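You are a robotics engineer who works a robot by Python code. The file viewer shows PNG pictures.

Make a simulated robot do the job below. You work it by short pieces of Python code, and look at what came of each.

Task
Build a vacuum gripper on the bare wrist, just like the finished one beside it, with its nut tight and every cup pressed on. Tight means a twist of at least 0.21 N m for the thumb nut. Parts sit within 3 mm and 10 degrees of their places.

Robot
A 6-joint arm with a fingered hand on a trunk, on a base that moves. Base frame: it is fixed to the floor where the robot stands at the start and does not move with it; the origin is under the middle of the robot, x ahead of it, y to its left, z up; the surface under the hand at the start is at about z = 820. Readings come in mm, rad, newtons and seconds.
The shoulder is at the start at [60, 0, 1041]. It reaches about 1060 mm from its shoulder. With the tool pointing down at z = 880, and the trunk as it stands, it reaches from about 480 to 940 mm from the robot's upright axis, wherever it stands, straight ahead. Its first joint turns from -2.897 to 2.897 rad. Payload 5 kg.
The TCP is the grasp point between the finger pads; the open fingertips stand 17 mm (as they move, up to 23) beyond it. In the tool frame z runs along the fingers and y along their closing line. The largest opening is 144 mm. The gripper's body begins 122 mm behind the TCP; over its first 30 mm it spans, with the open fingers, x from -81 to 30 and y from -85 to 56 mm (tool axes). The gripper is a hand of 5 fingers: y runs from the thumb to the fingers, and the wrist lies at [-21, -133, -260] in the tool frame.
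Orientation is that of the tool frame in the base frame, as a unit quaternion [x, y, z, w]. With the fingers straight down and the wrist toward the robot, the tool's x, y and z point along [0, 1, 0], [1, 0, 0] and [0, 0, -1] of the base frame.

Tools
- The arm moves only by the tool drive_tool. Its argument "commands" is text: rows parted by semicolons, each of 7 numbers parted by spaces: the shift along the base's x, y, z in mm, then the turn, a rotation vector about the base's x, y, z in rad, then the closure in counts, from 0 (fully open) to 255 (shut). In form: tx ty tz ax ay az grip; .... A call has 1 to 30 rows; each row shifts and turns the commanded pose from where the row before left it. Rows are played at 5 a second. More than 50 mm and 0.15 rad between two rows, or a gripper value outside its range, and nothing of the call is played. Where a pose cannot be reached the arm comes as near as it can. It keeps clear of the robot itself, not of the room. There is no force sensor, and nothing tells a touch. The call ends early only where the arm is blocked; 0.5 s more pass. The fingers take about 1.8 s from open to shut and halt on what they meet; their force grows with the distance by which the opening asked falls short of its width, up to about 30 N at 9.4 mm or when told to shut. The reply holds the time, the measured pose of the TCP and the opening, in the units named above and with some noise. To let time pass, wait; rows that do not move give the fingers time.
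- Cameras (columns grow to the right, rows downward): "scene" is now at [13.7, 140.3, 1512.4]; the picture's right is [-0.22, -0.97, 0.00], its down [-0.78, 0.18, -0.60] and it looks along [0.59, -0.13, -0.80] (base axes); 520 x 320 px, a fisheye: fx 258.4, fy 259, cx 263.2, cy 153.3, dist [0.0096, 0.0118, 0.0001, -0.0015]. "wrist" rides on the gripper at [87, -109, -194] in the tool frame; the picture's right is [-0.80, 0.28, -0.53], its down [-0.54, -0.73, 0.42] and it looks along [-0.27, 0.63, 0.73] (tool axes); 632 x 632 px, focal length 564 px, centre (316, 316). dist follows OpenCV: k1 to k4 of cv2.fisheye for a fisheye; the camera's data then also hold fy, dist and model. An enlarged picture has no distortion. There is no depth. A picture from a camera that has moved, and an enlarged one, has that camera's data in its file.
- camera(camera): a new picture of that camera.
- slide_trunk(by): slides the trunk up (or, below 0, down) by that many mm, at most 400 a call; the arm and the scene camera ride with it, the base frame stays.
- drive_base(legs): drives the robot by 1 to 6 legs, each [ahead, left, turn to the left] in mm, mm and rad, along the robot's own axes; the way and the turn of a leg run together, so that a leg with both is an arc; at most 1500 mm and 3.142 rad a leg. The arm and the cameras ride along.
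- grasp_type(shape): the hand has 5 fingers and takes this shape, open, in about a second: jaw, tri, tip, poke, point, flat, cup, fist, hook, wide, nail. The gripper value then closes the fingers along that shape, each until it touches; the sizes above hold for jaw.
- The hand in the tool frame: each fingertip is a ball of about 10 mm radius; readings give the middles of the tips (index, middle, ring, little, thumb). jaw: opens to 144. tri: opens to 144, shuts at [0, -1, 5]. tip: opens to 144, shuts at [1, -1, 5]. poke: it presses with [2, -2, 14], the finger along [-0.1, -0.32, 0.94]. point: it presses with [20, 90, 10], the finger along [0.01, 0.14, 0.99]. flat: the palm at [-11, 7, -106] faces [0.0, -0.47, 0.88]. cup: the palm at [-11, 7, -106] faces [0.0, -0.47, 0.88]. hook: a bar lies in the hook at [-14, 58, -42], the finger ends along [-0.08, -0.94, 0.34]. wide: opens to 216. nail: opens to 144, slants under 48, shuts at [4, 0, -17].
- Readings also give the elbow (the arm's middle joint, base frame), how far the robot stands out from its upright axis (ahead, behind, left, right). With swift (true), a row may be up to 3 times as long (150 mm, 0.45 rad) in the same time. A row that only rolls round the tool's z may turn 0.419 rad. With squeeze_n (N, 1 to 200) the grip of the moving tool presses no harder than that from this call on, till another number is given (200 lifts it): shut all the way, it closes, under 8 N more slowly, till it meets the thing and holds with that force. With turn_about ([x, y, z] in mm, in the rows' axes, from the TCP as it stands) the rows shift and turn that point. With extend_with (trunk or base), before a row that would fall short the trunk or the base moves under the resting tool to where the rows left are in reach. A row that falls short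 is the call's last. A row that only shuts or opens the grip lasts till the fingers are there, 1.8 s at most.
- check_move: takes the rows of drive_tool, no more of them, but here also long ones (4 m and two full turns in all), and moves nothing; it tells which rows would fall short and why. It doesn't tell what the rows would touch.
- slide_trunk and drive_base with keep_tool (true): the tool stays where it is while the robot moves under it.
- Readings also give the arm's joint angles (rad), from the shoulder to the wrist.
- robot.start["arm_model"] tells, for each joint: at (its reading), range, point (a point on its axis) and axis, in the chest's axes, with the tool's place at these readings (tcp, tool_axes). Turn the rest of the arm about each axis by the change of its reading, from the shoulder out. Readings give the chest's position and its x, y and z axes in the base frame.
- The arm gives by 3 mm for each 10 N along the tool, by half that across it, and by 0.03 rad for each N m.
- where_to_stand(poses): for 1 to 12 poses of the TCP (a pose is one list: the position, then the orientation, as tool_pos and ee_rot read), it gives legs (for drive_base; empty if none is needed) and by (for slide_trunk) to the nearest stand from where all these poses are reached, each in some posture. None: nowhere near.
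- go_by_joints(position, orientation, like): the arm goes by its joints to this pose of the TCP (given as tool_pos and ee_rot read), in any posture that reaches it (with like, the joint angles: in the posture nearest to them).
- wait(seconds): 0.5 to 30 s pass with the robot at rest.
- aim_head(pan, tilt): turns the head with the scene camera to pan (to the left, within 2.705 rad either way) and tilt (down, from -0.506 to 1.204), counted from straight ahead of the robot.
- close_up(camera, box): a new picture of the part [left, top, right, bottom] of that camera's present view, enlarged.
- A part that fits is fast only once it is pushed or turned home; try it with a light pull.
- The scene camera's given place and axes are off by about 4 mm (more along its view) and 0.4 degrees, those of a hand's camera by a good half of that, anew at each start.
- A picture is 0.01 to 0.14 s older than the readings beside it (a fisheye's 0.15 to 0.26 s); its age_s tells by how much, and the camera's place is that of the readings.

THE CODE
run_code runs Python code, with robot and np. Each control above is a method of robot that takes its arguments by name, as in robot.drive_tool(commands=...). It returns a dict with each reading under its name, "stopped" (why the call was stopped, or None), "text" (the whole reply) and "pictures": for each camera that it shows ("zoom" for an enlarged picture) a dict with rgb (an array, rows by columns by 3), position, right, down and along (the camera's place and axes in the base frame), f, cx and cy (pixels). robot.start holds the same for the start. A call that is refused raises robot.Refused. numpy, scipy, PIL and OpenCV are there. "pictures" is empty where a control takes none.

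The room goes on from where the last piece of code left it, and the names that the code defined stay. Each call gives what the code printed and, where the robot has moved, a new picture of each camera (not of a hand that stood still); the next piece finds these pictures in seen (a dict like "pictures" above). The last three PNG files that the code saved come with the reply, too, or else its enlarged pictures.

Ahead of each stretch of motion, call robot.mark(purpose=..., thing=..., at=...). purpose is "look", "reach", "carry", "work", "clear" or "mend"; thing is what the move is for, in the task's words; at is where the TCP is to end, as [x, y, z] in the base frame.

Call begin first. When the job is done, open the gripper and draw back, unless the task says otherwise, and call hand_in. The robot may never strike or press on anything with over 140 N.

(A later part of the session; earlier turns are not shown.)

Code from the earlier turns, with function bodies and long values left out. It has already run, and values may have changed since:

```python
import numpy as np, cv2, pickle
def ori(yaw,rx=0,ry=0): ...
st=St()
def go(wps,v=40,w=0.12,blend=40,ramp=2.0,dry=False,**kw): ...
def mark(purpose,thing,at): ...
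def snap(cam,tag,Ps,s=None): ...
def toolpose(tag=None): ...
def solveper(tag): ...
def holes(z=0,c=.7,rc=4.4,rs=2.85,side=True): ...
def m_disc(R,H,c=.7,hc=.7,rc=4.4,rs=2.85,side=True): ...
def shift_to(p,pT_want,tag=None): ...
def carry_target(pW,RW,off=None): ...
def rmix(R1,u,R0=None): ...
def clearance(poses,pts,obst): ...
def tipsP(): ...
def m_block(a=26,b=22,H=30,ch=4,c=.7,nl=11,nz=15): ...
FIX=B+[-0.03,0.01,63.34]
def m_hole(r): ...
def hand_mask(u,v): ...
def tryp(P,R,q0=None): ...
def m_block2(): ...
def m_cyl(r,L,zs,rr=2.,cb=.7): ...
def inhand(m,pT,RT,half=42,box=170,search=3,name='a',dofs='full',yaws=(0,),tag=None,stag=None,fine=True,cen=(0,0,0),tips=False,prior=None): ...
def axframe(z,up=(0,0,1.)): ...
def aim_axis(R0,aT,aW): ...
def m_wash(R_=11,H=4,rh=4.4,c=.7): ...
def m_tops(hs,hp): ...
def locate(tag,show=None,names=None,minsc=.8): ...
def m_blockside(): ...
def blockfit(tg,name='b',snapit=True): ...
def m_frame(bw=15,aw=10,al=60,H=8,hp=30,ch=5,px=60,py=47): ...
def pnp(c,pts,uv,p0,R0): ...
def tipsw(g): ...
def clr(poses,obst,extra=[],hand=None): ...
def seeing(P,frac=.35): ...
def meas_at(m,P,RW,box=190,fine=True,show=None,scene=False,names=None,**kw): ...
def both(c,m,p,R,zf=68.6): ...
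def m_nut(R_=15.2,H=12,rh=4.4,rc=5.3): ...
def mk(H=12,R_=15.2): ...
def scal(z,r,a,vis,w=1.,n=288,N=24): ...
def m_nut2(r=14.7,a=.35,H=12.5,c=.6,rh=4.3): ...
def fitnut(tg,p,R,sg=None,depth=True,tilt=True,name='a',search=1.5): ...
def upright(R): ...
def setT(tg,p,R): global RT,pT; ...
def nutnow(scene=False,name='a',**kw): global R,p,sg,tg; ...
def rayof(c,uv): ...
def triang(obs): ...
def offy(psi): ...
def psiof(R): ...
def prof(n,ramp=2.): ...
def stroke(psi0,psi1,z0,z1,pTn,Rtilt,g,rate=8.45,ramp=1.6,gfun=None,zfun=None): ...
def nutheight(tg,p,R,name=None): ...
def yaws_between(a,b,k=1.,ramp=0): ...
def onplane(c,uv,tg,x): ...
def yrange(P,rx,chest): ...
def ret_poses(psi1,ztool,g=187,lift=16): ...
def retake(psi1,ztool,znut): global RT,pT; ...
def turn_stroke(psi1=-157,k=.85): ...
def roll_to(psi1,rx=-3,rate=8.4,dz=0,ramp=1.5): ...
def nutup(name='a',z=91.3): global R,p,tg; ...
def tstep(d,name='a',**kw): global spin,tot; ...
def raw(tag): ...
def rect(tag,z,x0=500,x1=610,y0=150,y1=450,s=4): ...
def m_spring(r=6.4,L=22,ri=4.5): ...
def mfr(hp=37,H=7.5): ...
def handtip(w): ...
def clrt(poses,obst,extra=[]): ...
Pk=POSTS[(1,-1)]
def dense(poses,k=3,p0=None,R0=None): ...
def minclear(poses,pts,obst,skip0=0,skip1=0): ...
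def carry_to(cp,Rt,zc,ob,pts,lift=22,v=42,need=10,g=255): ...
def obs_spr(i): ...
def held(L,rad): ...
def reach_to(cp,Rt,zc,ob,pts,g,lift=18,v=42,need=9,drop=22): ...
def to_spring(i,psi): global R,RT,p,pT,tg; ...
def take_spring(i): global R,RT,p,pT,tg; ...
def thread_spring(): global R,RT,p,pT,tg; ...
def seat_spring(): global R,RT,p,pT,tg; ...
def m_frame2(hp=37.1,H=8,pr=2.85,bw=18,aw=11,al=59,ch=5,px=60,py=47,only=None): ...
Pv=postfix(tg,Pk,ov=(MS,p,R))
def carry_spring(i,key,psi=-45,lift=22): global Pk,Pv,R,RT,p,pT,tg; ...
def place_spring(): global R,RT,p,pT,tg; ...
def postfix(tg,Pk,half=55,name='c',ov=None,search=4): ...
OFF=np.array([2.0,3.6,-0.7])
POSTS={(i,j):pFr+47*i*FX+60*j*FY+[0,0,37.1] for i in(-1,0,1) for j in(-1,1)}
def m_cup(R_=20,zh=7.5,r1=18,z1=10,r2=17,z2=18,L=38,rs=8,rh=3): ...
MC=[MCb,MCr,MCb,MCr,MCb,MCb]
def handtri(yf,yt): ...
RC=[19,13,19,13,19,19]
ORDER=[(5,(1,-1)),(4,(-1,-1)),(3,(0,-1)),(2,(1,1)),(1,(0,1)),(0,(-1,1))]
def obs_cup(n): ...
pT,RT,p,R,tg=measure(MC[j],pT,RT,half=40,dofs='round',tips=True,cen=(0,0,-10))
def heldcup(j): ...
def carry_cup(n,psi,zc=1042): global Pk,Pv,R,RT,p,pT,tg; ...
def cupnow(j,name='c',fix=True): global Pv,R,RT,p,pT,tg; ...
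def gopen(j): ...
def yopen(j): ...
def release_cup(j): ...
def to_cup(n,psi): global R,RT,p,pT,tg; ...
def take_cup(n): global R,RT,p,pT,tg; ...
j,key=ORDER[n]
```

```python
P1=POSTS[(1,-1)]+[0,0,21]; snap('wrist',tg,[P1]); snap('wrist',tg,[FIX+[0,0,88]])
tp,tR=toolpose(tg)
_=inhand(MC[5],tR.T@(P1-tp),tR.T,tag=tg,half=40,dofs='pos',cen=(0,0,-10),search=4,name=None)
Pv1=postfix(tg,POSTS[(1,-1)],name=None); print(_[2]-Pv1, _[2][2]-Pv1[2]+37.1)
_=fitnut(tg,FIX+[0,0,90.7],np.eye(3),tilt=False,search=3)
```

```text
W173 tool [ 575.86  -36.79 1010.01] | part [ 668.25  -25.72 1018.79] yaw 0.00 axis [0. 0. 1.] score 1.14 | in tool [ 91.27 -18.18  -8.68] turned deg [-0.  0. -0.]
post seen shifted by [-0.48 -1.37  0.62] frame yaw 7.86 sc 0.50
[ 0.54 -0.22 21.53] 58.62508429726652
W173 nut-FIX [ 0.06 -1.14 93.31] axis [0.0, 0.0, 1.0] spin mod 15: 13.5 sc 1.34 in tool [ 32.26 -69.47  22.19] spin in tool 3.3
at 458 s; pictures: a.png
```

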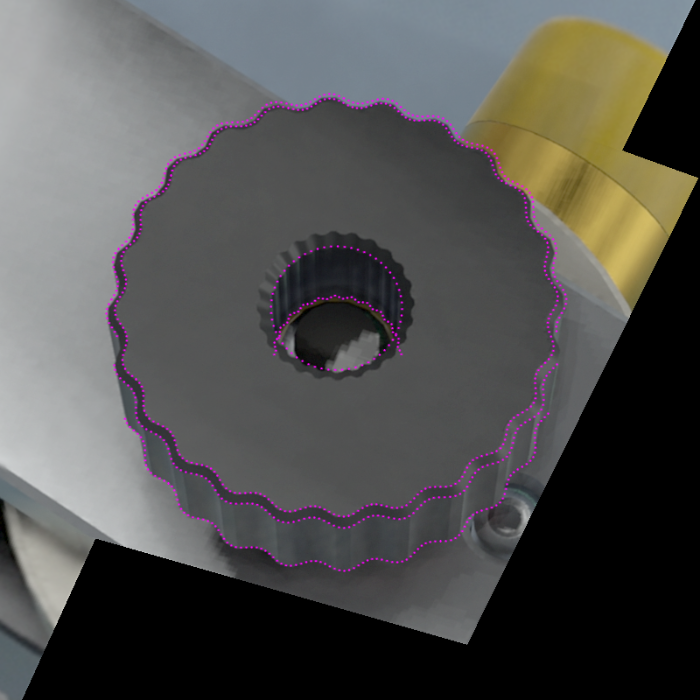

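```python
release_cup(j)
n=2; j,key=ORDER[n]; to_cup(n,-120)
```

```text
t 459.1 stopped None | pos [ 576.3  -37.2 1011.9] err [-0.65 -5.45  0.86] rot err mrad [ 1.41 -2.51  3.32] | w 49.0 g 165
  tips [[11.4, 36.0, 5.4], [-13.7, 35.2, 5.6], [0.1, -36.9, 3.9]] q [-0.22  0.23  0.    1.72 -1.23  1.77  1.51] chest z 1040.6
f 0.3 clear 11.5 with the start 5.8
rows 14 min joint margin 0.69 max dq 0.13 unreached 0 end q [-0.69  0.39  0.    1.84 -0.8   1.86  2.28]
t 462.2 stopped None | pos [410.3 200.7 872.1] err [-2.3  -5.5  -1.08] rot err mrad [-1.55 -5.8  -4.69] | w 38.2 g 183
  tips [[12.0, 30.7, 6.2], [-12.0, 29.5, 5.2], [0.3, -30.9, 4.1]] q [-0.69  0.38  0.    1.85 -0.8   1.84  2.29] chest z 1041.2
W174 located by [] per [0. 0. 0. 0. 0. 0.] chi2 0.0
W174 tool [409.88 202.25 872.44] | part [408.91 201.54 861.52] yaw 0.00 axis [-0.  0.  1.] score 1.56 | in tool [-0.53  1.1  10.91] turned deg [-0. -0.  0.]
at 462 s; pictures: scene, wrist, b.png
```

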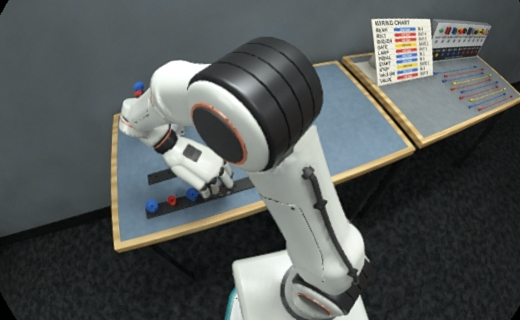

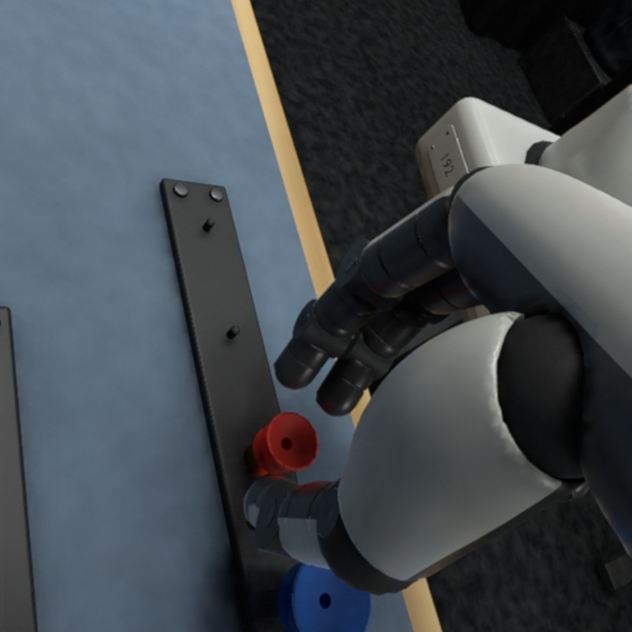

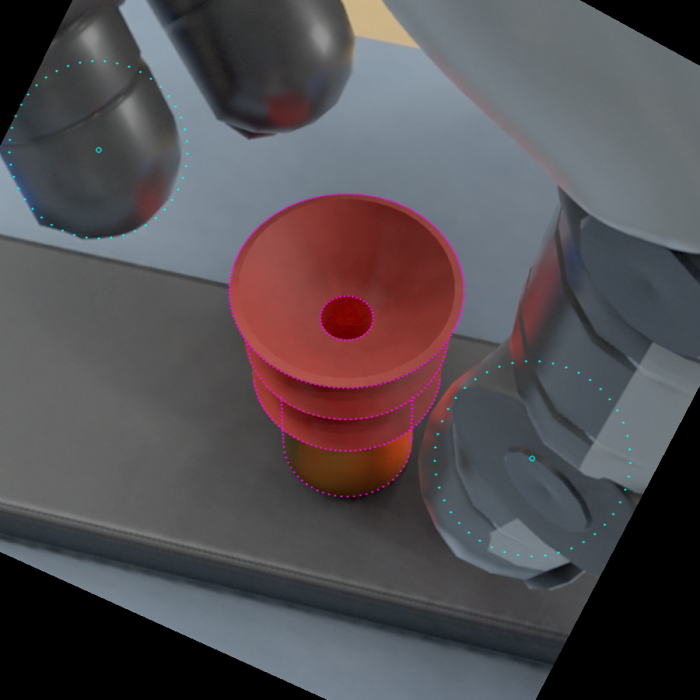

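```python
take_cup(2)
```

```text
[ -1.21  -0.59 -19.41]
t 463.5 stopped None | pos [410.9 201.6 852.9] err [-0.49 -4.01 -0.87] rot err mrad [-2.45 -1.41 -0.31] | w 38.2 g 183
  tips [[12.0, 30.7, 6.2], [-12.0, 29.5, 5.2], [0.3, -30.9, 4.1]] q [-0.69  0.41  0.    1.87 -0.77  1.79  2.32] chest z 1041.2
W175 located by [] per [0. 0. 0. 0. 0. 0.] chi2 0.0
W175 tool [409.44 201.48 853.5 ] | part [408.86 200.84 862.06] yaw 0.00 axis [ 0. -0.  1.] score 1.52 | in tool [-0.15  0.84 -8.56] turned deg [-0. -0.  0.]
t 465.2 stopped None | pos [411.  201.6 853.2] err [-0.39 -4.01 -0.57] rot err mrad [-2.45 -1.41 -0.31] | w 12.0 g 255
  tips [[11.6, 14.1, 5.2], [-12.3, 16.8, 5.3], [0.0, -19.6, 3.3]] q [-0.69  0.41  0.    1.87 -0.77  1.79  2.32] chest z 1041.2
W176 located by [] per [0. 0. 0. 0. 0. 0.] chi2 0.0
W176 tool [409.61 201.51 853.82] | part [407.68 200.57 862.45] yaw -0.02 axis [-0.03 -0.01  1.  ] score 1.29 | in tool [-1.17  1.78 -8.63] turned deg [1.32 1.26 0.01]
[[11.6, 14.1, 5.2], [-12.3, 16.8, 5.3], [0.0, -19.6, 3.3]] 12.0
at 465 s; pictures: scene, wrist, a.png
```

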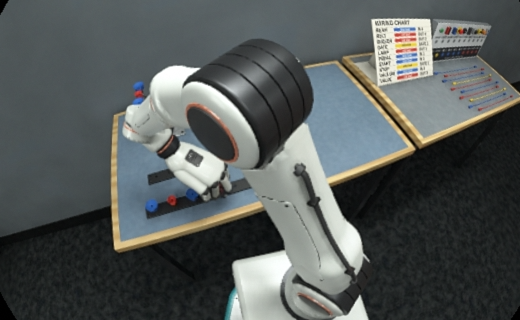

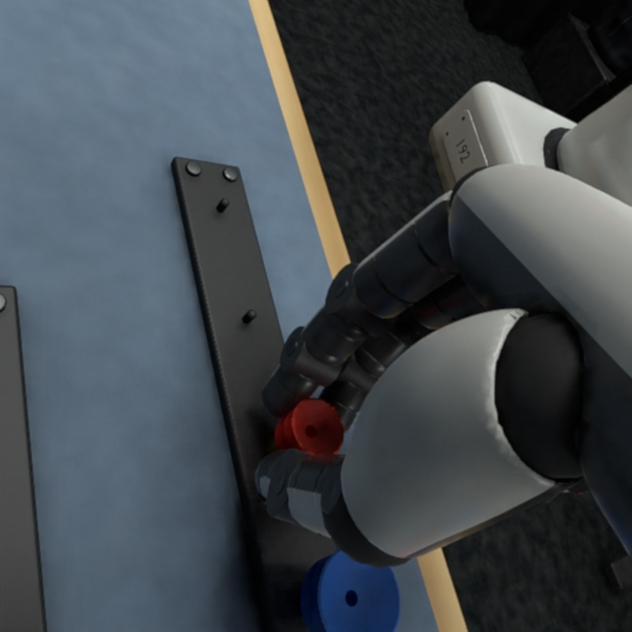

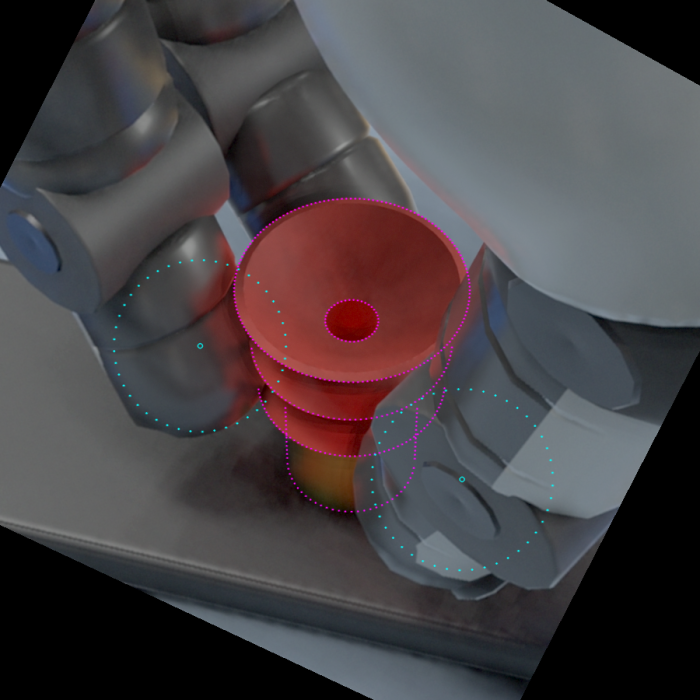

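```python
carry_cup(2,-83,zc=1056)
```

```text
f 0.8 clear 10.5 at the ends 3.5
rows 16 min joint margin 0.70 max dq 0.12 unreached 0 end q [-0.21  0.29  0.    1.58 -1.19  1.68  1.3 ]
t 468.9 stopped None | pos [ 623.   -27.2 1027.4] err [-1.37 -2.4  -0.35] rot err mrad [-1.01 -1.47 -0.05] | w 12.1 g 255
  tips [[11.6, 14.1, 5.2], [-12.3, 16.8, 5.3], [0.0, -19.6, 3.3]] q [-0.2   0.28  0.    1.59 -1.18  1.67  1.3 ] chest z 1041.4
W177 located by ['b_fr'] per [-0.9  -0.15 -0.33  0.07 -1.76  0.62] chi2 4.7
W177 tool [ 623.47  -27.34 1026.86] | part [ 622.76  -28.96 1035.35] yaw 37.21 axis [0.02 0.01 1.  ] score 1.45 | in tool [-1.06  1.72 -8.43] turned deg [-0.45 -1.11 -0.02]
post seen shifted by [-0.74  0.03  0.22] frame yaw 7.42 sc 0.52
cup foot - post tip [1.36 0.77 4.49] top over frame 75.6 w 12.1
at 469 s; pictures: scene, wrist, c.png
```

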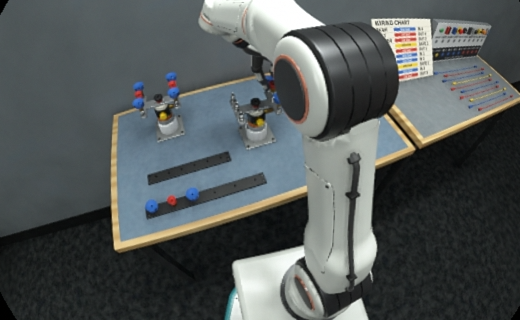

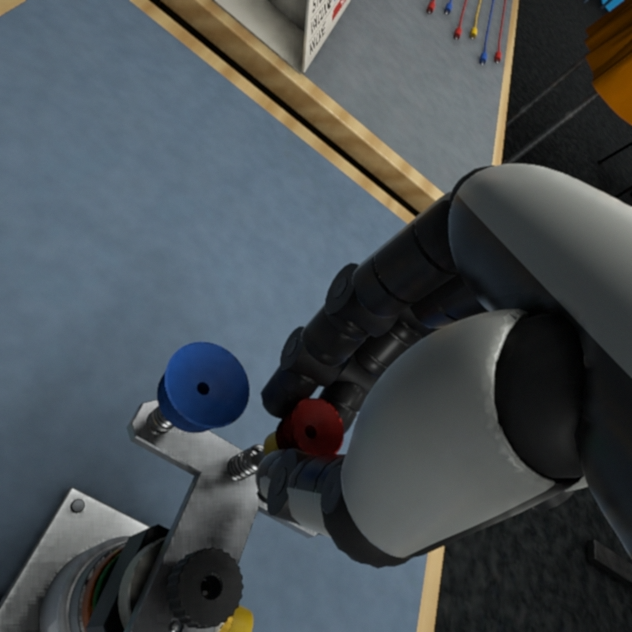

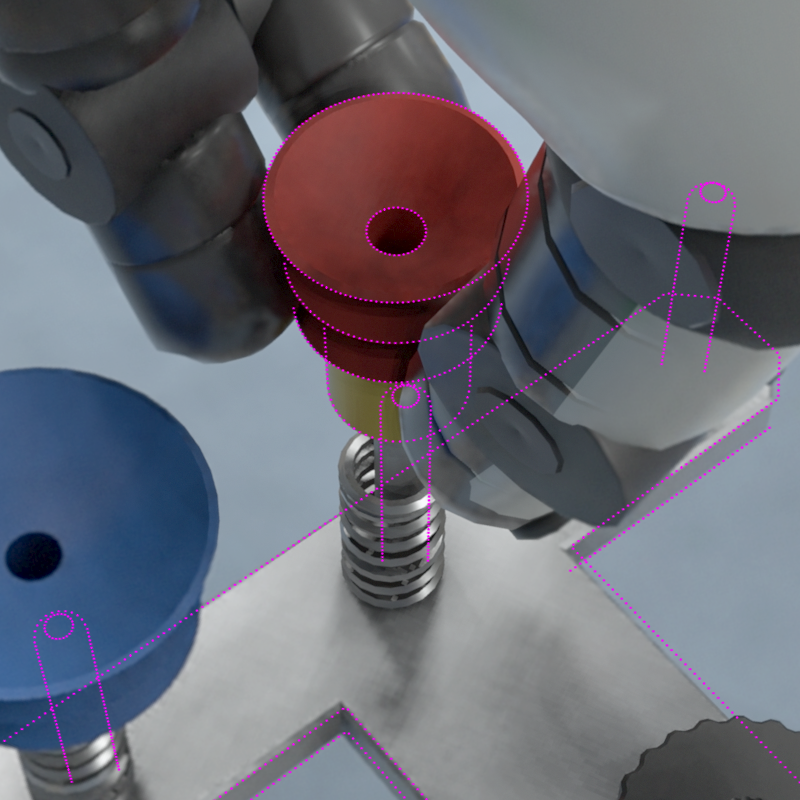

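```python
e=Pv+[.5,0,0]-(p-34*R[:,2]); cp=st.cp+np.r_[e[:2]*.8,e[2]+1.6]; print(e)
r=go([(cp,None,255)],v=4,ramp=1); cupnow(j)
```

```text
[-0.86 -0.77 -4.49]
t 469.7 stopped None | pos [ 622.9  -29.8 1023.6] err [-0.78 -4.39 -1.26] rot err mrad [-1.01 -1.47 -0.05] | w 12.1 g 255
  tips [[11.6, 14.1, 5.2], [-12.3, 16.8, 5.3], [0.0, -19.6, 3.3]] q [-0.2   0.28  0.    1.6  -1.18  1.66  1.31] chest z 1041.4
W178 located by ['b_fr'] per [-0.02  0.26 -0.1  -0.5  -0.1  -0.18] chi2 0.4
W178 tool [ 623.46  -28.84 1023.78] | part [ 622.74  -30.49 1032.26] yaw 37.28 axis [0.02 0.01 1.  ] score 1.47 | in tool [-1.08  1.73 -8.42] turned deg [0.02 0.01 0.  ]
post seen shifted by [ 0.06 -0.03 -0.  ] frame yaw 7.40 sc 0.54
cup foot - post tip [ 0.52 -0.67  1.62] top over frame 72.7 w 12.1
at 470 s; pictures: scene, wrist, c.png
```

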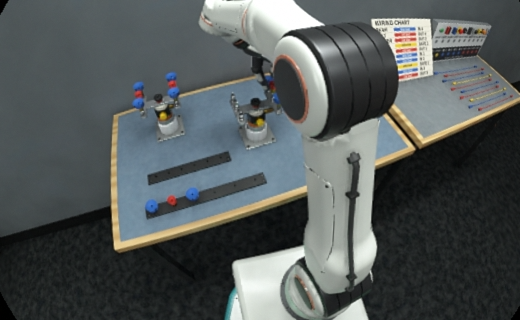

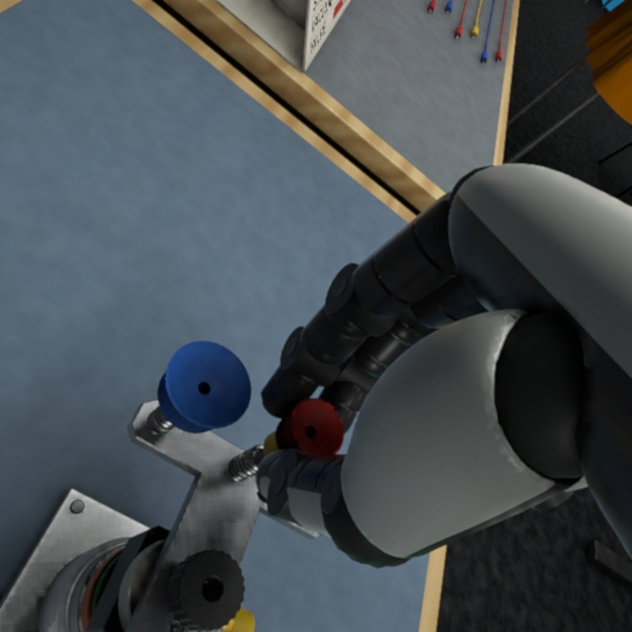

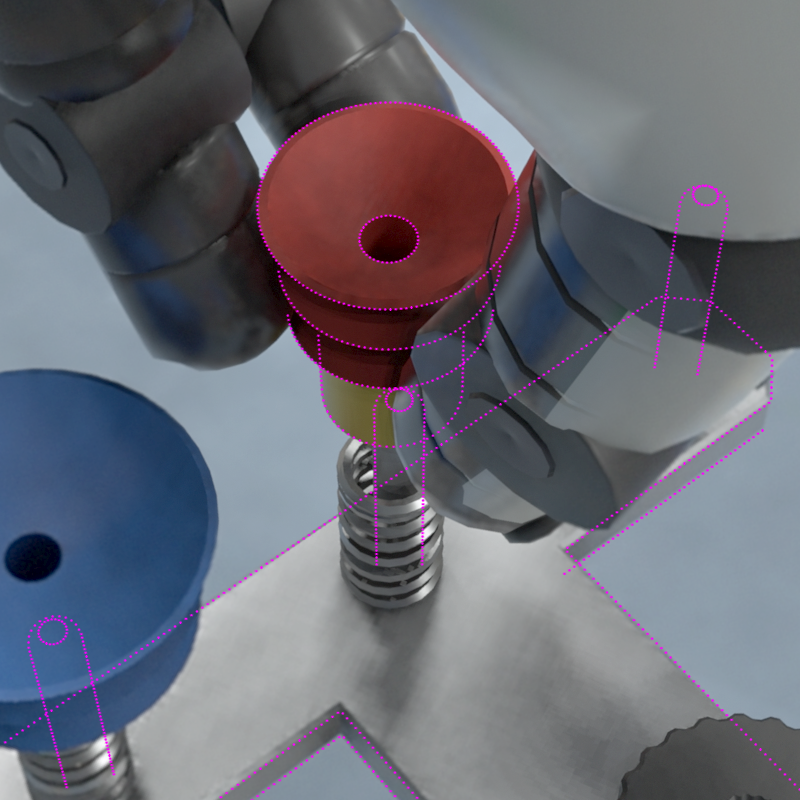

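```python
r=go([(st.cp+[-0.2,0.6,-1.0],None,255),(st.cp+[-0.2,0.6,-8.5],None,255)],v=3,ramp=1); cupnow(j)
```

```text
t 471.0 stopped None | pos [ 622.5  -29.5 1017.7] err [-0.98 -4.69  1.34] rot err mrad [-1.01 -1.47 -0.05] | w 10.7 g 255
  tips [[13.6, 12.5, 5.4], [-12.1, 15.9, 4.8], [0.9, -15.7, 3.6]] q [-0.2   0.29  0.    1.61 -1.18  1.65  1.33] chest z 1041.4
W179 located by ['b_fr'] per [-0.59 -0.09 -0.22  0.02 -1.12  0.38] chi2 2.0
W179 tool [ 622.65  -28.52 1016.63] | part [ 622.2   -30.9  1025.72] yaw 37.27 axis [0.02 0.   1.  ] score 1.31 | in tool [-0.9   2.5  -9.03] turned deg [ 0.24 -0.37 -0.01]
post seen shifted by [ 0.11 -0.29  0.12] frame yaw 7.41 sc 0.53
cup foot - post tip [-0.3  -0.66 -5.03] top over frame 66.1 w 10.7
at 471 s; pictures: scene, wrist, c.png
```

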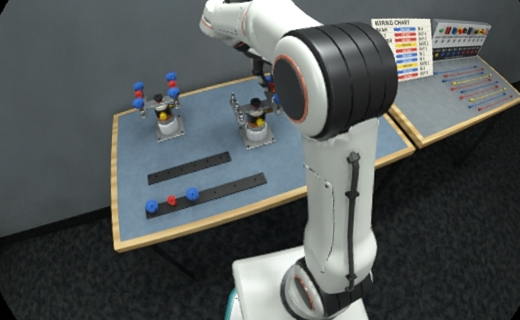

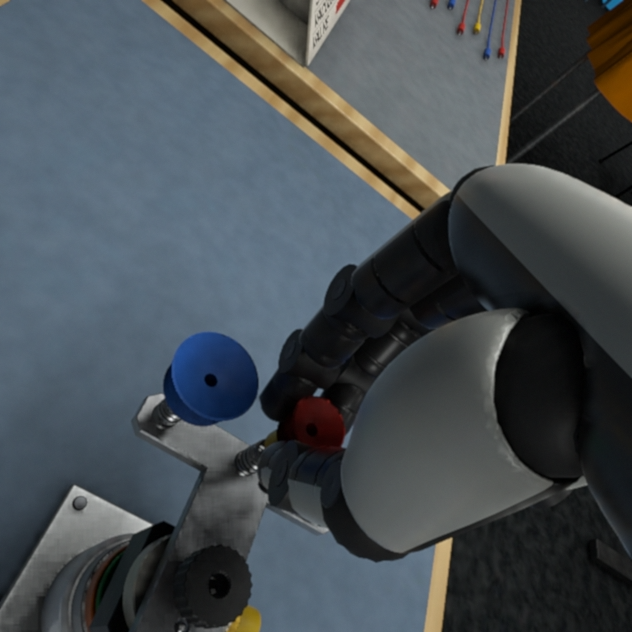

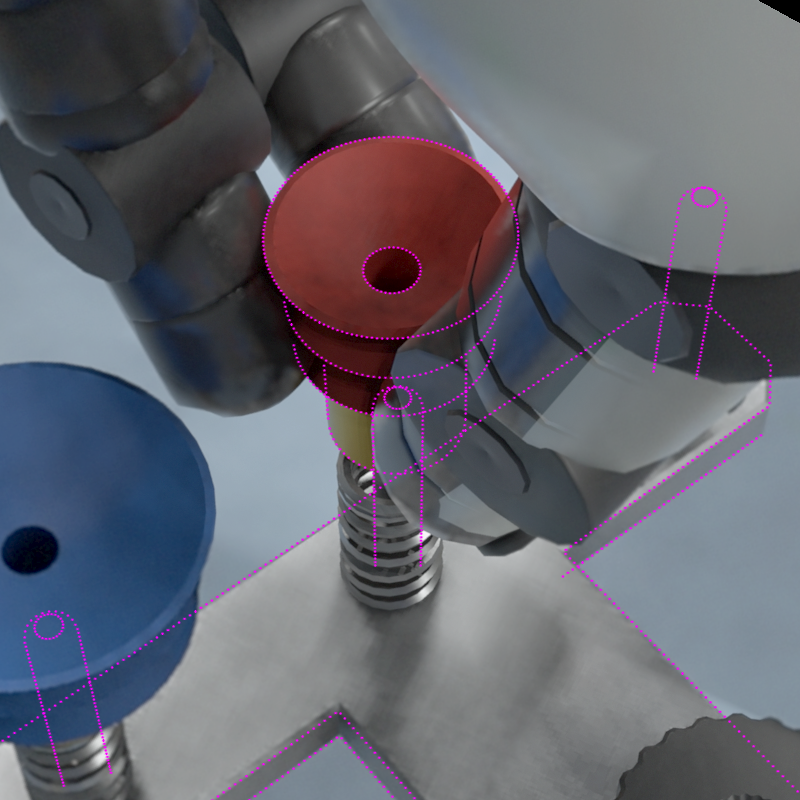

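```python
print(st.tips.tolist())
ob=[(*POSTS[k][:2],RC[jj],1019) for jj,k in ORDER[:n]]
pts=handtri(14,16)
for dz in (0,-6,-12):
    print(dz,[round(minclear([(st.cp+[0,0,dz],st.cR,255)]*2,pts,[o],skip0=-1,skip1=-1),1) for o in ob])
z=robot.close_up(camera='scene',box=[225,55,305,135])
from PIL import Image
Image.fromarray(z['pictures']['zoom']['rgb']).save('a.png')
```

```text
[[13.6, 12.5, 5.4], [-12.1, 15.9, 4.8], [-36.0, -6.5, -93.7], [-51.1, -8.5, -99.5], [0.9, -15.7, 3.6]]
0 [7.4, 7.3]
-6 [7.4, 7.3]
-12 [7.4, 7.3]
at 471 s; pictures: a.png
```

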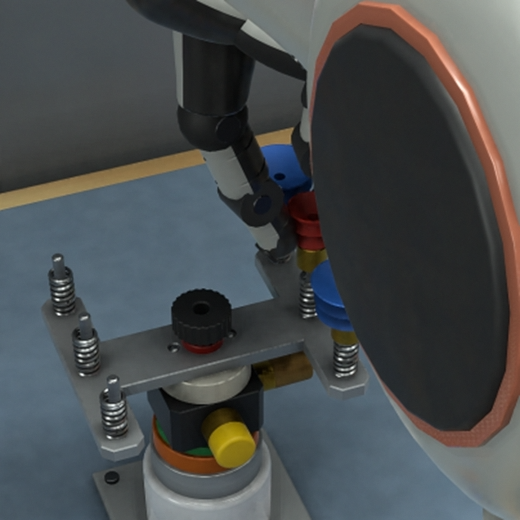

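```python
mark('work','red cup',st.cp+[0,.4,-11.5]-OFF)
r=go([(st.cp+[0,.4,-2],None,255),(st.cp+[0,.4,-11.5],None,255)],v=3,ramp=1,squeeze_n=12); cupnow(j)
```

```text
t 472.3 stopped None | pos [ 623.5  -28.8 1008.2] err [ 0.02 -4.39  3.34] rot err mrad [-0.9  -3.49 -2.02] | w 9.3 g 255
  tips [[11.9, 9.3, 4.9], [-13.0, 13.9, 5.3], [0.6, -14.4, 3.2]] q [-0.2   0.29  0.    1.63 -1.17  1.62  1.36] chest z 1041.4
W180 located by ['b_fr'] per [-1.09  0.33 -0.56 -0.84 -2.15  0.36] chi2 7.8
W180 tool [ 622.7   -27.51 1006.39] | part [ 621.18  -30.98 1016.58] yaw 37.26 axis [-0.  0.  1.] score 1.19 | in tool [ -2.09   3.51 -10.08] turned deg [0.21 1.41 0.03]
post seen shifted by [ 0.08  0.   -0.03] frame yaw 7.32 sc 0.51
cup foot - post tip [ -0.38  -0.9  -14.03] top over frame 57.1 w 9.3
at 472 s; pictures: scene, wrist, c.png
```

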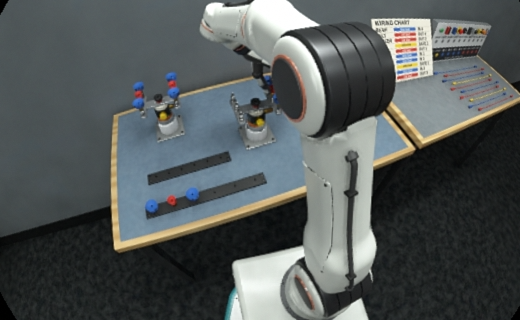

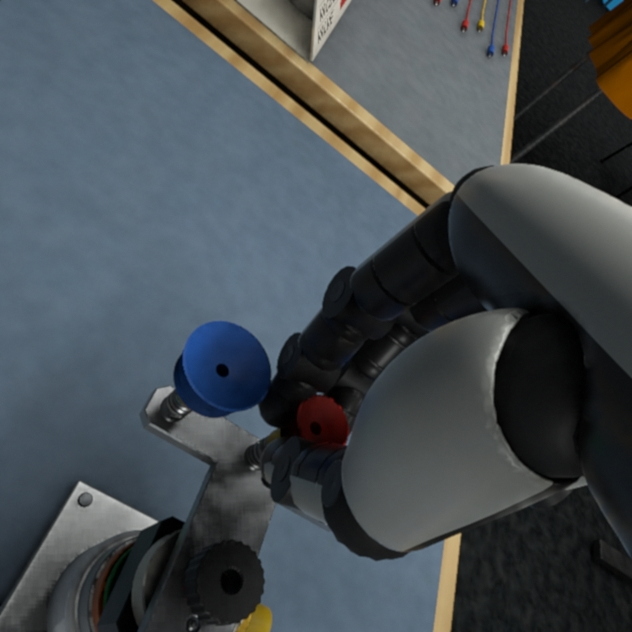

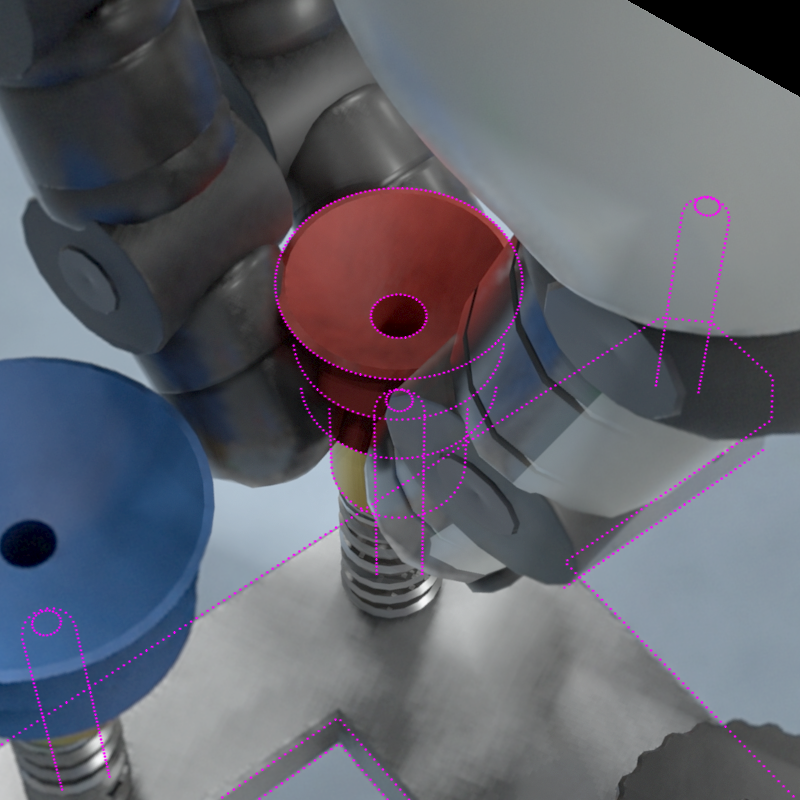

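```python
r=go([(st.cp+[0,0,7.5],None,255)],v=2.5,ramp=1,squeeze_n=4); cupnow(j)
```

```text
t 473.6 stopped None | pos [ 624.   -29.2 1010.9] err [ 0.52 -4.79 -1.46] rot err mrad [ 0.85  0.62 -2.09] | w 7.9 g 255
  tips [[11.7, 9.4, 4.8], [-13.5, 15.0, 5.2], [0.6, -15.8, 3.9]] q [-0.2   0.29  0.    1.62 -1.17  1.63  1.34] chest z 1041.3
W181 located by ['b_fr'] per [-0.66  0.03 -0.28 -0.21 -1.27  0.33] chi2 2.5
W181 tool [ 623.2   -28.52 1008.88] | part [ 620.93  -30.89 1016.5 ] yaw 37.11 axis [-0.    0.01  1.  ] score 1.15 | in tool [-2.67  2.24 -7.53] turned deg [-0.46  0.17  0.01]
post seen shifted by [-0.05  0.01  0.01] frame yaw 7.29 sc 0.52
cup foot - post tip [ -0.44  -1.   -14.15] top over frame 56.9 w 7.9
at 474 s; pictures: scene, wrist, c.png
```

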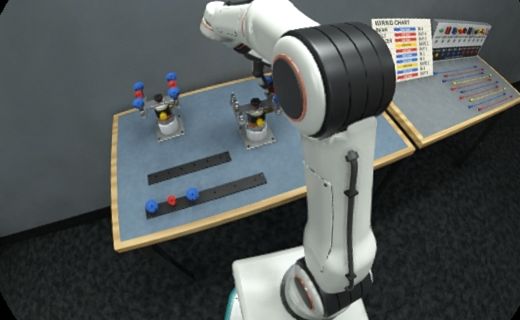

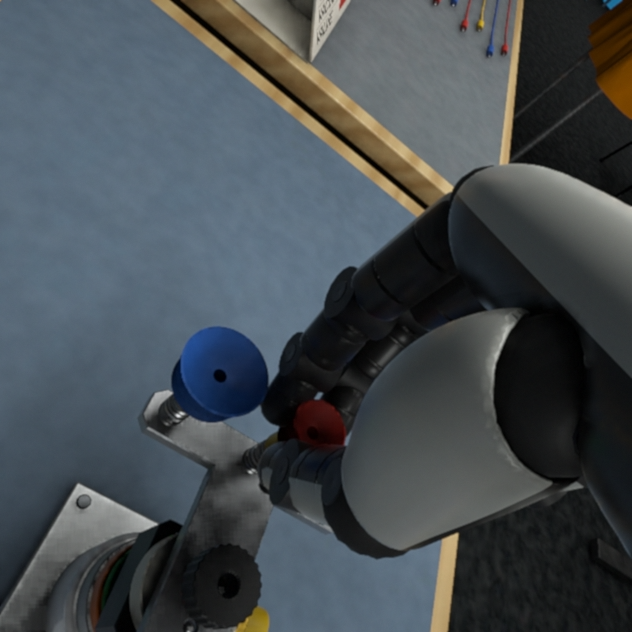

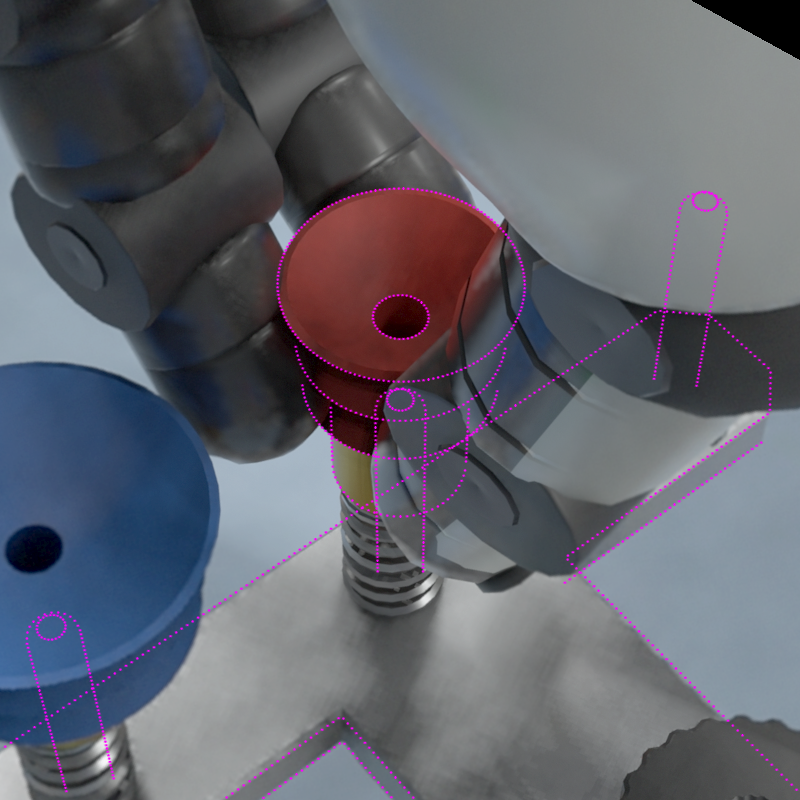

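```python
release_cup(j)
n=3; j,key=ORDER[n]; to_cup(n,-115)
```

```text
t 475.1 stopped None | pos [ 625.1  -29.3 1011.5] err [ 1.62 -4.89 -0.86] rot err mrad [ 0.99 -1.35 -0.07] | w 40.5 g 183
  tips [[11.6, 30.3, 4.9], [-13.7, 30.2, 5.5], [0.0, -31.5, 3.9]] q [-0.2   0.29  0.    1.61 -1.17  1.64  1.34] chest z 1041.4
f 0.3 clear 10.1 with the start 9.4
rows 16 min joint margin 0.71 max dq 0.13 unreached 0 end q [-0.81  0.47  0.    1.72 -0.81  1.92  2.26]
t 478.6 stopped None | pos [401.7 267.7 872.1] err [-2.65 -3.2  -0.92] rot err mrad [-4.34 -1.08  3.12] | w 50.6 g 165
  tips [[11.8, 34.7, 4.8], [-12.2, 36.6, 4.9], [0.2, -37.0, 4.4]] q [-0.81  0.46  0.    1.73 -0.81  1.91  2.26] chest z 1040.0
W182 located by [] per [0. 0. 0. 0. 0. 0.] chi2 0.0
W182 tool [401.82 267.53 871.69] | part [400.88 265.27 861.93] yaw -0.00 axis [0. 0. 1.] score 1.35 | in tool [0.09 2.41 9.77] turned deg [ 0. -0.  0.]
at 479 s; pictures: scene, wrist, b.png
```

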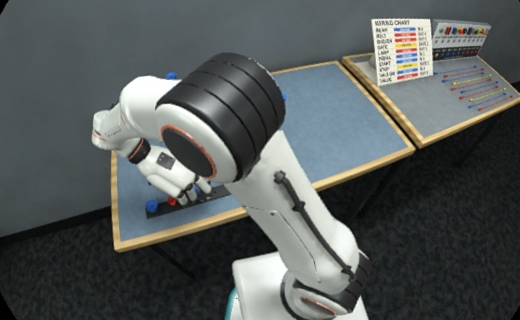

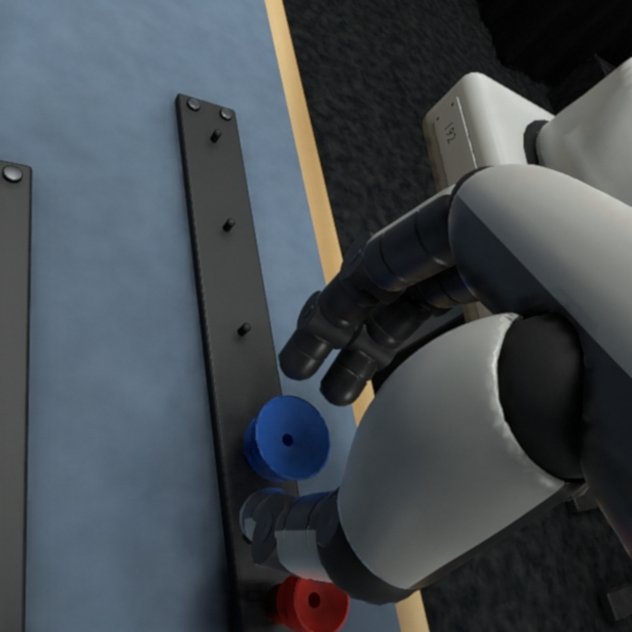

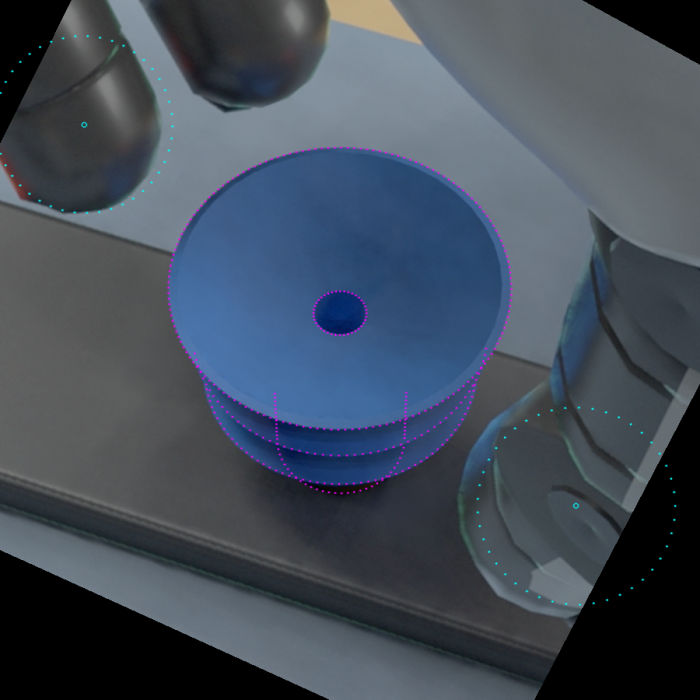

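```python
take_cup(3)
ob=obs_cup(3)
for psi in (-110,-95,-83,-70):
    Rt=ori(psi); cp=POSTS[key]+[0,0,21-4]-Rt@pT+OFF
    print(psi,minclear([(cp,Rt,255)]*2,handtri(36,36),[o for o in ob],skip0=-1,skip1=-1))
```

```text
[ -1.23  -2.17 -18.26]
t 479.8 stopped None | pos [403.7 263.6 853.1] err [ 0.58 -5.13 -1.66] rot err mrad [-5.42  3.25  3.12] | w 50.6 g 165
  tips [[11.8, 34.7, 4.8], [-12.2, 36.6, 4.9], [0.2, -37.0, 4.4]] q [-0.81  0.48  0.    1.75 -0.79  1.85  2.29] chest z 1040.0
W183 located by [] per [0. 0. 0. 0. 0. 0.] chi2 0.0
W183 tool [401.16 264.46 853.5 ] | part [400.55 265.77 861.83] yaw 0.00 axis [0. 0. 1.] score 1.28 | in tool [-1.1  -0.92 -8.33] turned deg [-0. -0.  0.]
t 481.3 stopped None | pos [403.7 263.4 853.3] err [ 0.58 -5.33 -1.46] rot err mrad [-3.91  0.87  3.12] | w 27.1 g 255
  tips [[11.5, 22.9, 5.0], [-11.9, 23.7, 6.1], [0.8, -25.4, 3.7]] q [-0.8   0.48  0.    1.75 -0.79  1.85  2.29] chest z 1039.9
W184 located by [] per [0. 0. 0. 0. 0. 0.] chi2 0.0
W184 tool [401.01 264.19 853.69] | part [399.57 262.98 862.58] yaw -0.10 axis [-0.05 -0.08  1.  ] score 1.27 | in tool [-0.81  1.71 -8.89] turned deg [5.06 0.77 0.  ]
[[11.5, 22.9, 5.0], [-11.9, 23.7, 6.1], [0.8, -25.4, 3.7]] 27.1
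-110 -2.8
-95 -10.3
-83 -12.7
-70 -7.7
at 481 s; pictures: scene, wrist, a.png
```

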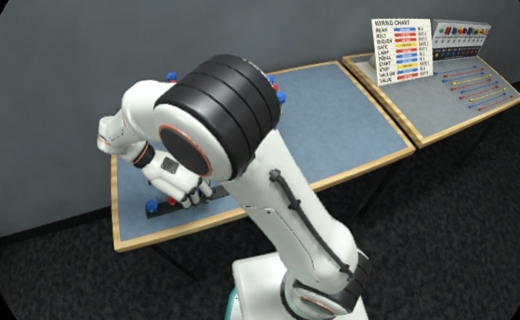

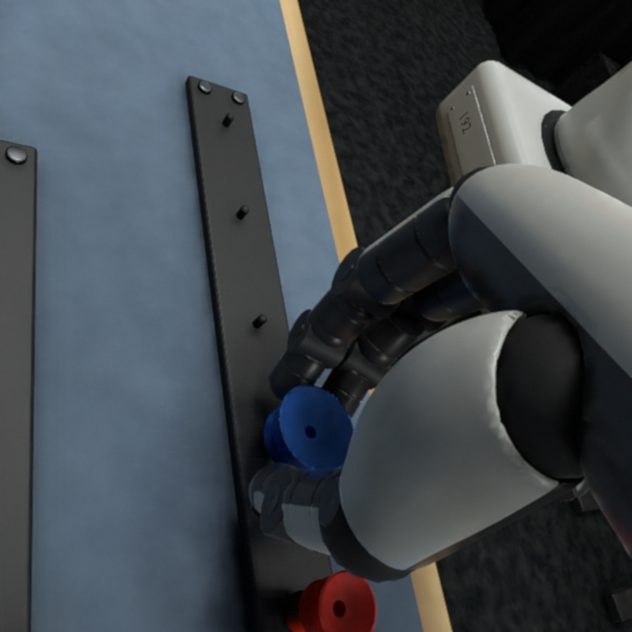

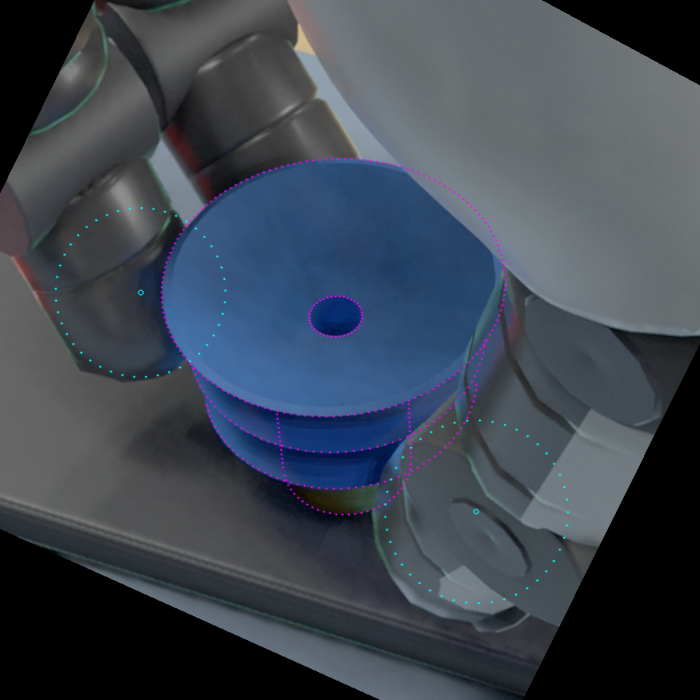

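```python
for psi in (-125,-110,-95,-83):
    Rt=ori(psi); tilt=Rt@RT; Rt=upright(tilt)@tilt.T@Rt; cp=POSTS[key]+[0,0,21-4]-Rt@pT+OFF
    print(psi)
    for o in ob:
        c=[minclear([(cp,Rt,255)]*2,handtri(*yy),[o],skip0=-1,skip1=-1) for yy in((36,36),(23,25))]
        if min(c)<15: print('  ',np.round(o,1).tolist(),c)
print({k:np.round(v,1).tolist() for k,v in POSTS.items()})
```

```text
-125
   [559.7, 83.0, 3.0, 996.6] [4.7, 13.7]
   [606.4, 88.9, 3.0, 996.6] [10.8, 11.8]
   [653.0, 94.9, 3.0, 996.6] [21.9, 11.0]
   [559.7, 83.0, 8.0, 983.6] [1.9, 11.4]
   [606.4, 88.9, 8.0, 983.6] [13.3, 13.9]
   [653.0, 94.9, 8.0, 983.6] [20.1, 11.2]
   [559.4, 83.8, 12.0, 959.5] [4.2, 13.3]
   [571.3, 85.2, 12.0, 959.5] [6.8, 12.9]
   [583.2, 86.5, 12.0, 959.5] [13.2, 16.1]
-110
   [559.7, 83.0, 3.0, 996.6] [1.6, 13.7]
   [653.0, 94.9, 3.0, 996.6] [21.9, 11.0]
   [559.7, 83.0, 8.0, 983.6] [-0.5, 11.5]
   [653.0, 94.9, 8.0, 983.6] [20.1, 11.2]
   [559.4, 83.8, 12.0, 959.5] [3.3, 12.2]
   [571.3, 85.2, 12.0, 959.5] [1.5, 11.6]
   [583.2, 86.5, 12.0, 959.5] [4.6, 12.3]
   [595.2, 87.9, 12.0, 959.5] [11.7, 16.5]
-95
   [559.7, 83.0, 3.0, 996.6] [-7.3, 2.0]
   [606.4, 88.9, 3.0, 996.6] [13.6, 19.6]
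   [653.0, 94.9, 3.0, 996.6] [21.9, 11.0]
   [559.7, 83.0, 8.0, 983.6] [-9.3, 1.9]
   [606.4, 88.9, 8.0, 983.6] [10.2, 16.9]
   [653.0, 94.9, 8.0, 983.6] [20.1, 11.2]
   [559.4, 83.8, 12.0, 959.5] [-2.1, 4.6]
   [571.3, 85.2, 12.0, 959.5] [2.3, 7.7]
   [583.2, 86.5, 12.0, 959.5] [1.3, 12.0]
   [595.2, 87.9, 12.0, 959.5] [4.6, 13.7]
   [607.1, 89.2, 12.0, 959.5] [11.9, 18.7]
-83
   [559.7, 83.0, 3.0, 996.6] [-9.1, -0.0]
   [606.4, 88.9, 3.0, 996.6] [6.3, 16.6]
   [653.0, 94.9, 3.0, 996.6] [21.9, 11.0]
   [559.7, 83.0, 8.0, 983.6] [-12.0, -0.7]
   [606.4, 88.9, 8.0, 983.6] [3.9, 14.8]
   [653.0, 94.9, 8.0, 983.6] [20.1, 11.2]
   [559.4, 83.8, 12.0, 959.5] [-4.2, 2.6]
   [571.3, 85.2, 12.0, 959.5] [-4.2, 2.5]
   [583.2, 86.5, 12.0, 959.5] [1.3, 6.9]
   [595.2, 87.9, 12.0, 959.5] [3.3, 14.1]
   [607.1, 89.2, 12.0, 959.5] [7.5, 17.1]
   [608.8, 74.3, 19.0, 959.5] [13.3, 23.3]
{(-1, -1): [574.9, -36.0, 996.6], (-1, 1): [559.7, 83.0, 996.6], (0, -1): [621.6, -30.1, 996.6], (0, 1): [606.4, 88.9, 996.6], (1, -1): [668.2, -24.1, 996.6], (1, 1): [653.0, 94.9, 996.6]}
at 481 s; pictures: none, as the robot has not moved
```

```python
def statclear(cp,Rt,pts,obst):
    P=np.array(pts,float); O=np.array(obst,float); W=cp-OFF+P[:,:3]@Rt.T
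    dh=np.maximum(np.hypot(W[:,None,0]-O[None,:,0],W[:,None,1]-O[None,:,1])-O[None,:,2],0); dv=np.maximum(W[:,None,2]-O[None,:,3],0)
    return round(float((np.hypot(dh,dv)-P[:,3:4]).min()),1)
cl={}
for psi in (-110,-100,-95,-83):
    Rt=ori(psi); tilt=Rt@RT; Rt=upright(tilt)@tilt.T@Rt; cp=POSTS[key]+[0,0,21-4]-Rt@pT+OFF
    cl[psi]=[statclear(cp,Rt,handtri(*yy),ob) for yy in((36,36),(23,25))]
print(cl)
assert min(cl[-95])>6
carry_cup(3,-95,zc=1042)
```

```text
{-110: [20.1, 11.0], -100: [20.1, 11.0], -95: [20.1, 11.0], -83: [20.1, 11.0]}
f 0.8 clear 16.3 at the ends 3.6
rows 14 min joint margin 0.54 max dq 0.13 unreached 0 end q [-0.41  0.61  0.    1.14 -1.42  2.2   1.28]
t 484.6 stopped None | pos [ 656.3   95.9 1026.9] err [ 0.55 -3.44 -0.53] rot err mrad [-2.35  2.83 -0.96] | w 27.2 g 255
  tips [[12.0, 22.7, 5.3], [-11.9, 22.7, 5.0], [0.8, -25.4, 3.7]] q [-0.4   0.6   0.    1.16 -1.42  2.2   1.28] chest z 1040.6
W185 located by ['b_fl', 'b_fr'] per [-0.02  1.11 -0.3  -2.41  0.04 -0.27] chi2 7.3
W185 tool [ 655.58   96.52 1027.64] | part [ 654.4    95.43 1036.62] yaw 19.77 axis [0. 0. 1.] score 1.43 | in tool [-1.24  2.   -8.81] turned deg [-0.06  0.2   0.02]
post seen shifted by [ 5.6  -0.25 -2.3 ] frame yaw 7.07 sc 0.48
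cup foot - post tip [-4.21  0.7   8.28] top over frame 79.4 w 27.2
at 485 s; pictures: scene, wrist, c.png
```

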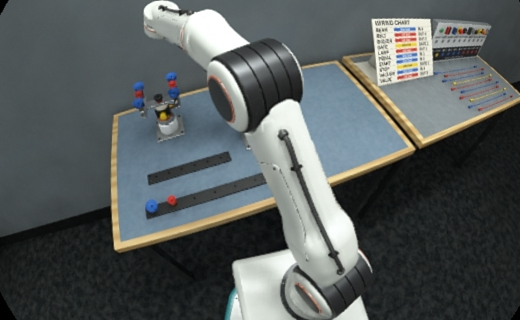

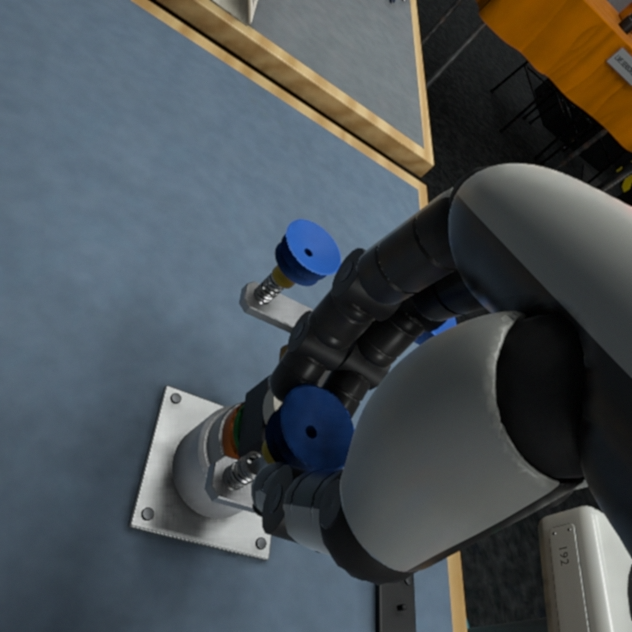

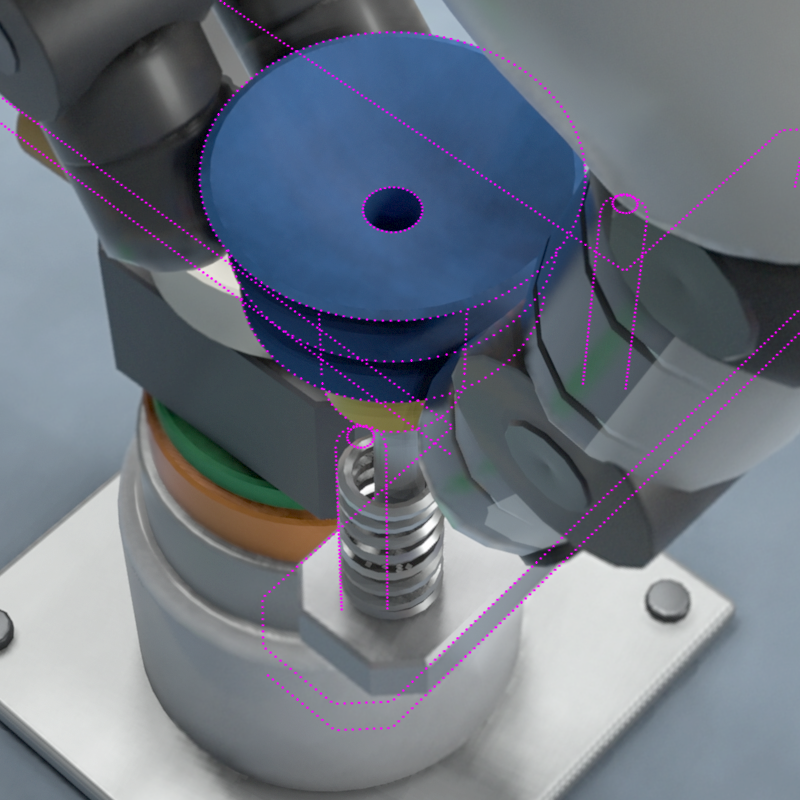

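```python
Pv=postfix(tg,Pk,ov=(MC[j],p,R),name='c',search=1.5)
print('cup foot - post tip',p-34*R[:,2]-Pv)
```

```text
post seen shifted by [ 0.02 -0.1   0.04] frame yaw 7.03 sc 0.46
cup foot - post tip [1.37 0.55 5.94]
at 485 s; pictures: c.png
```

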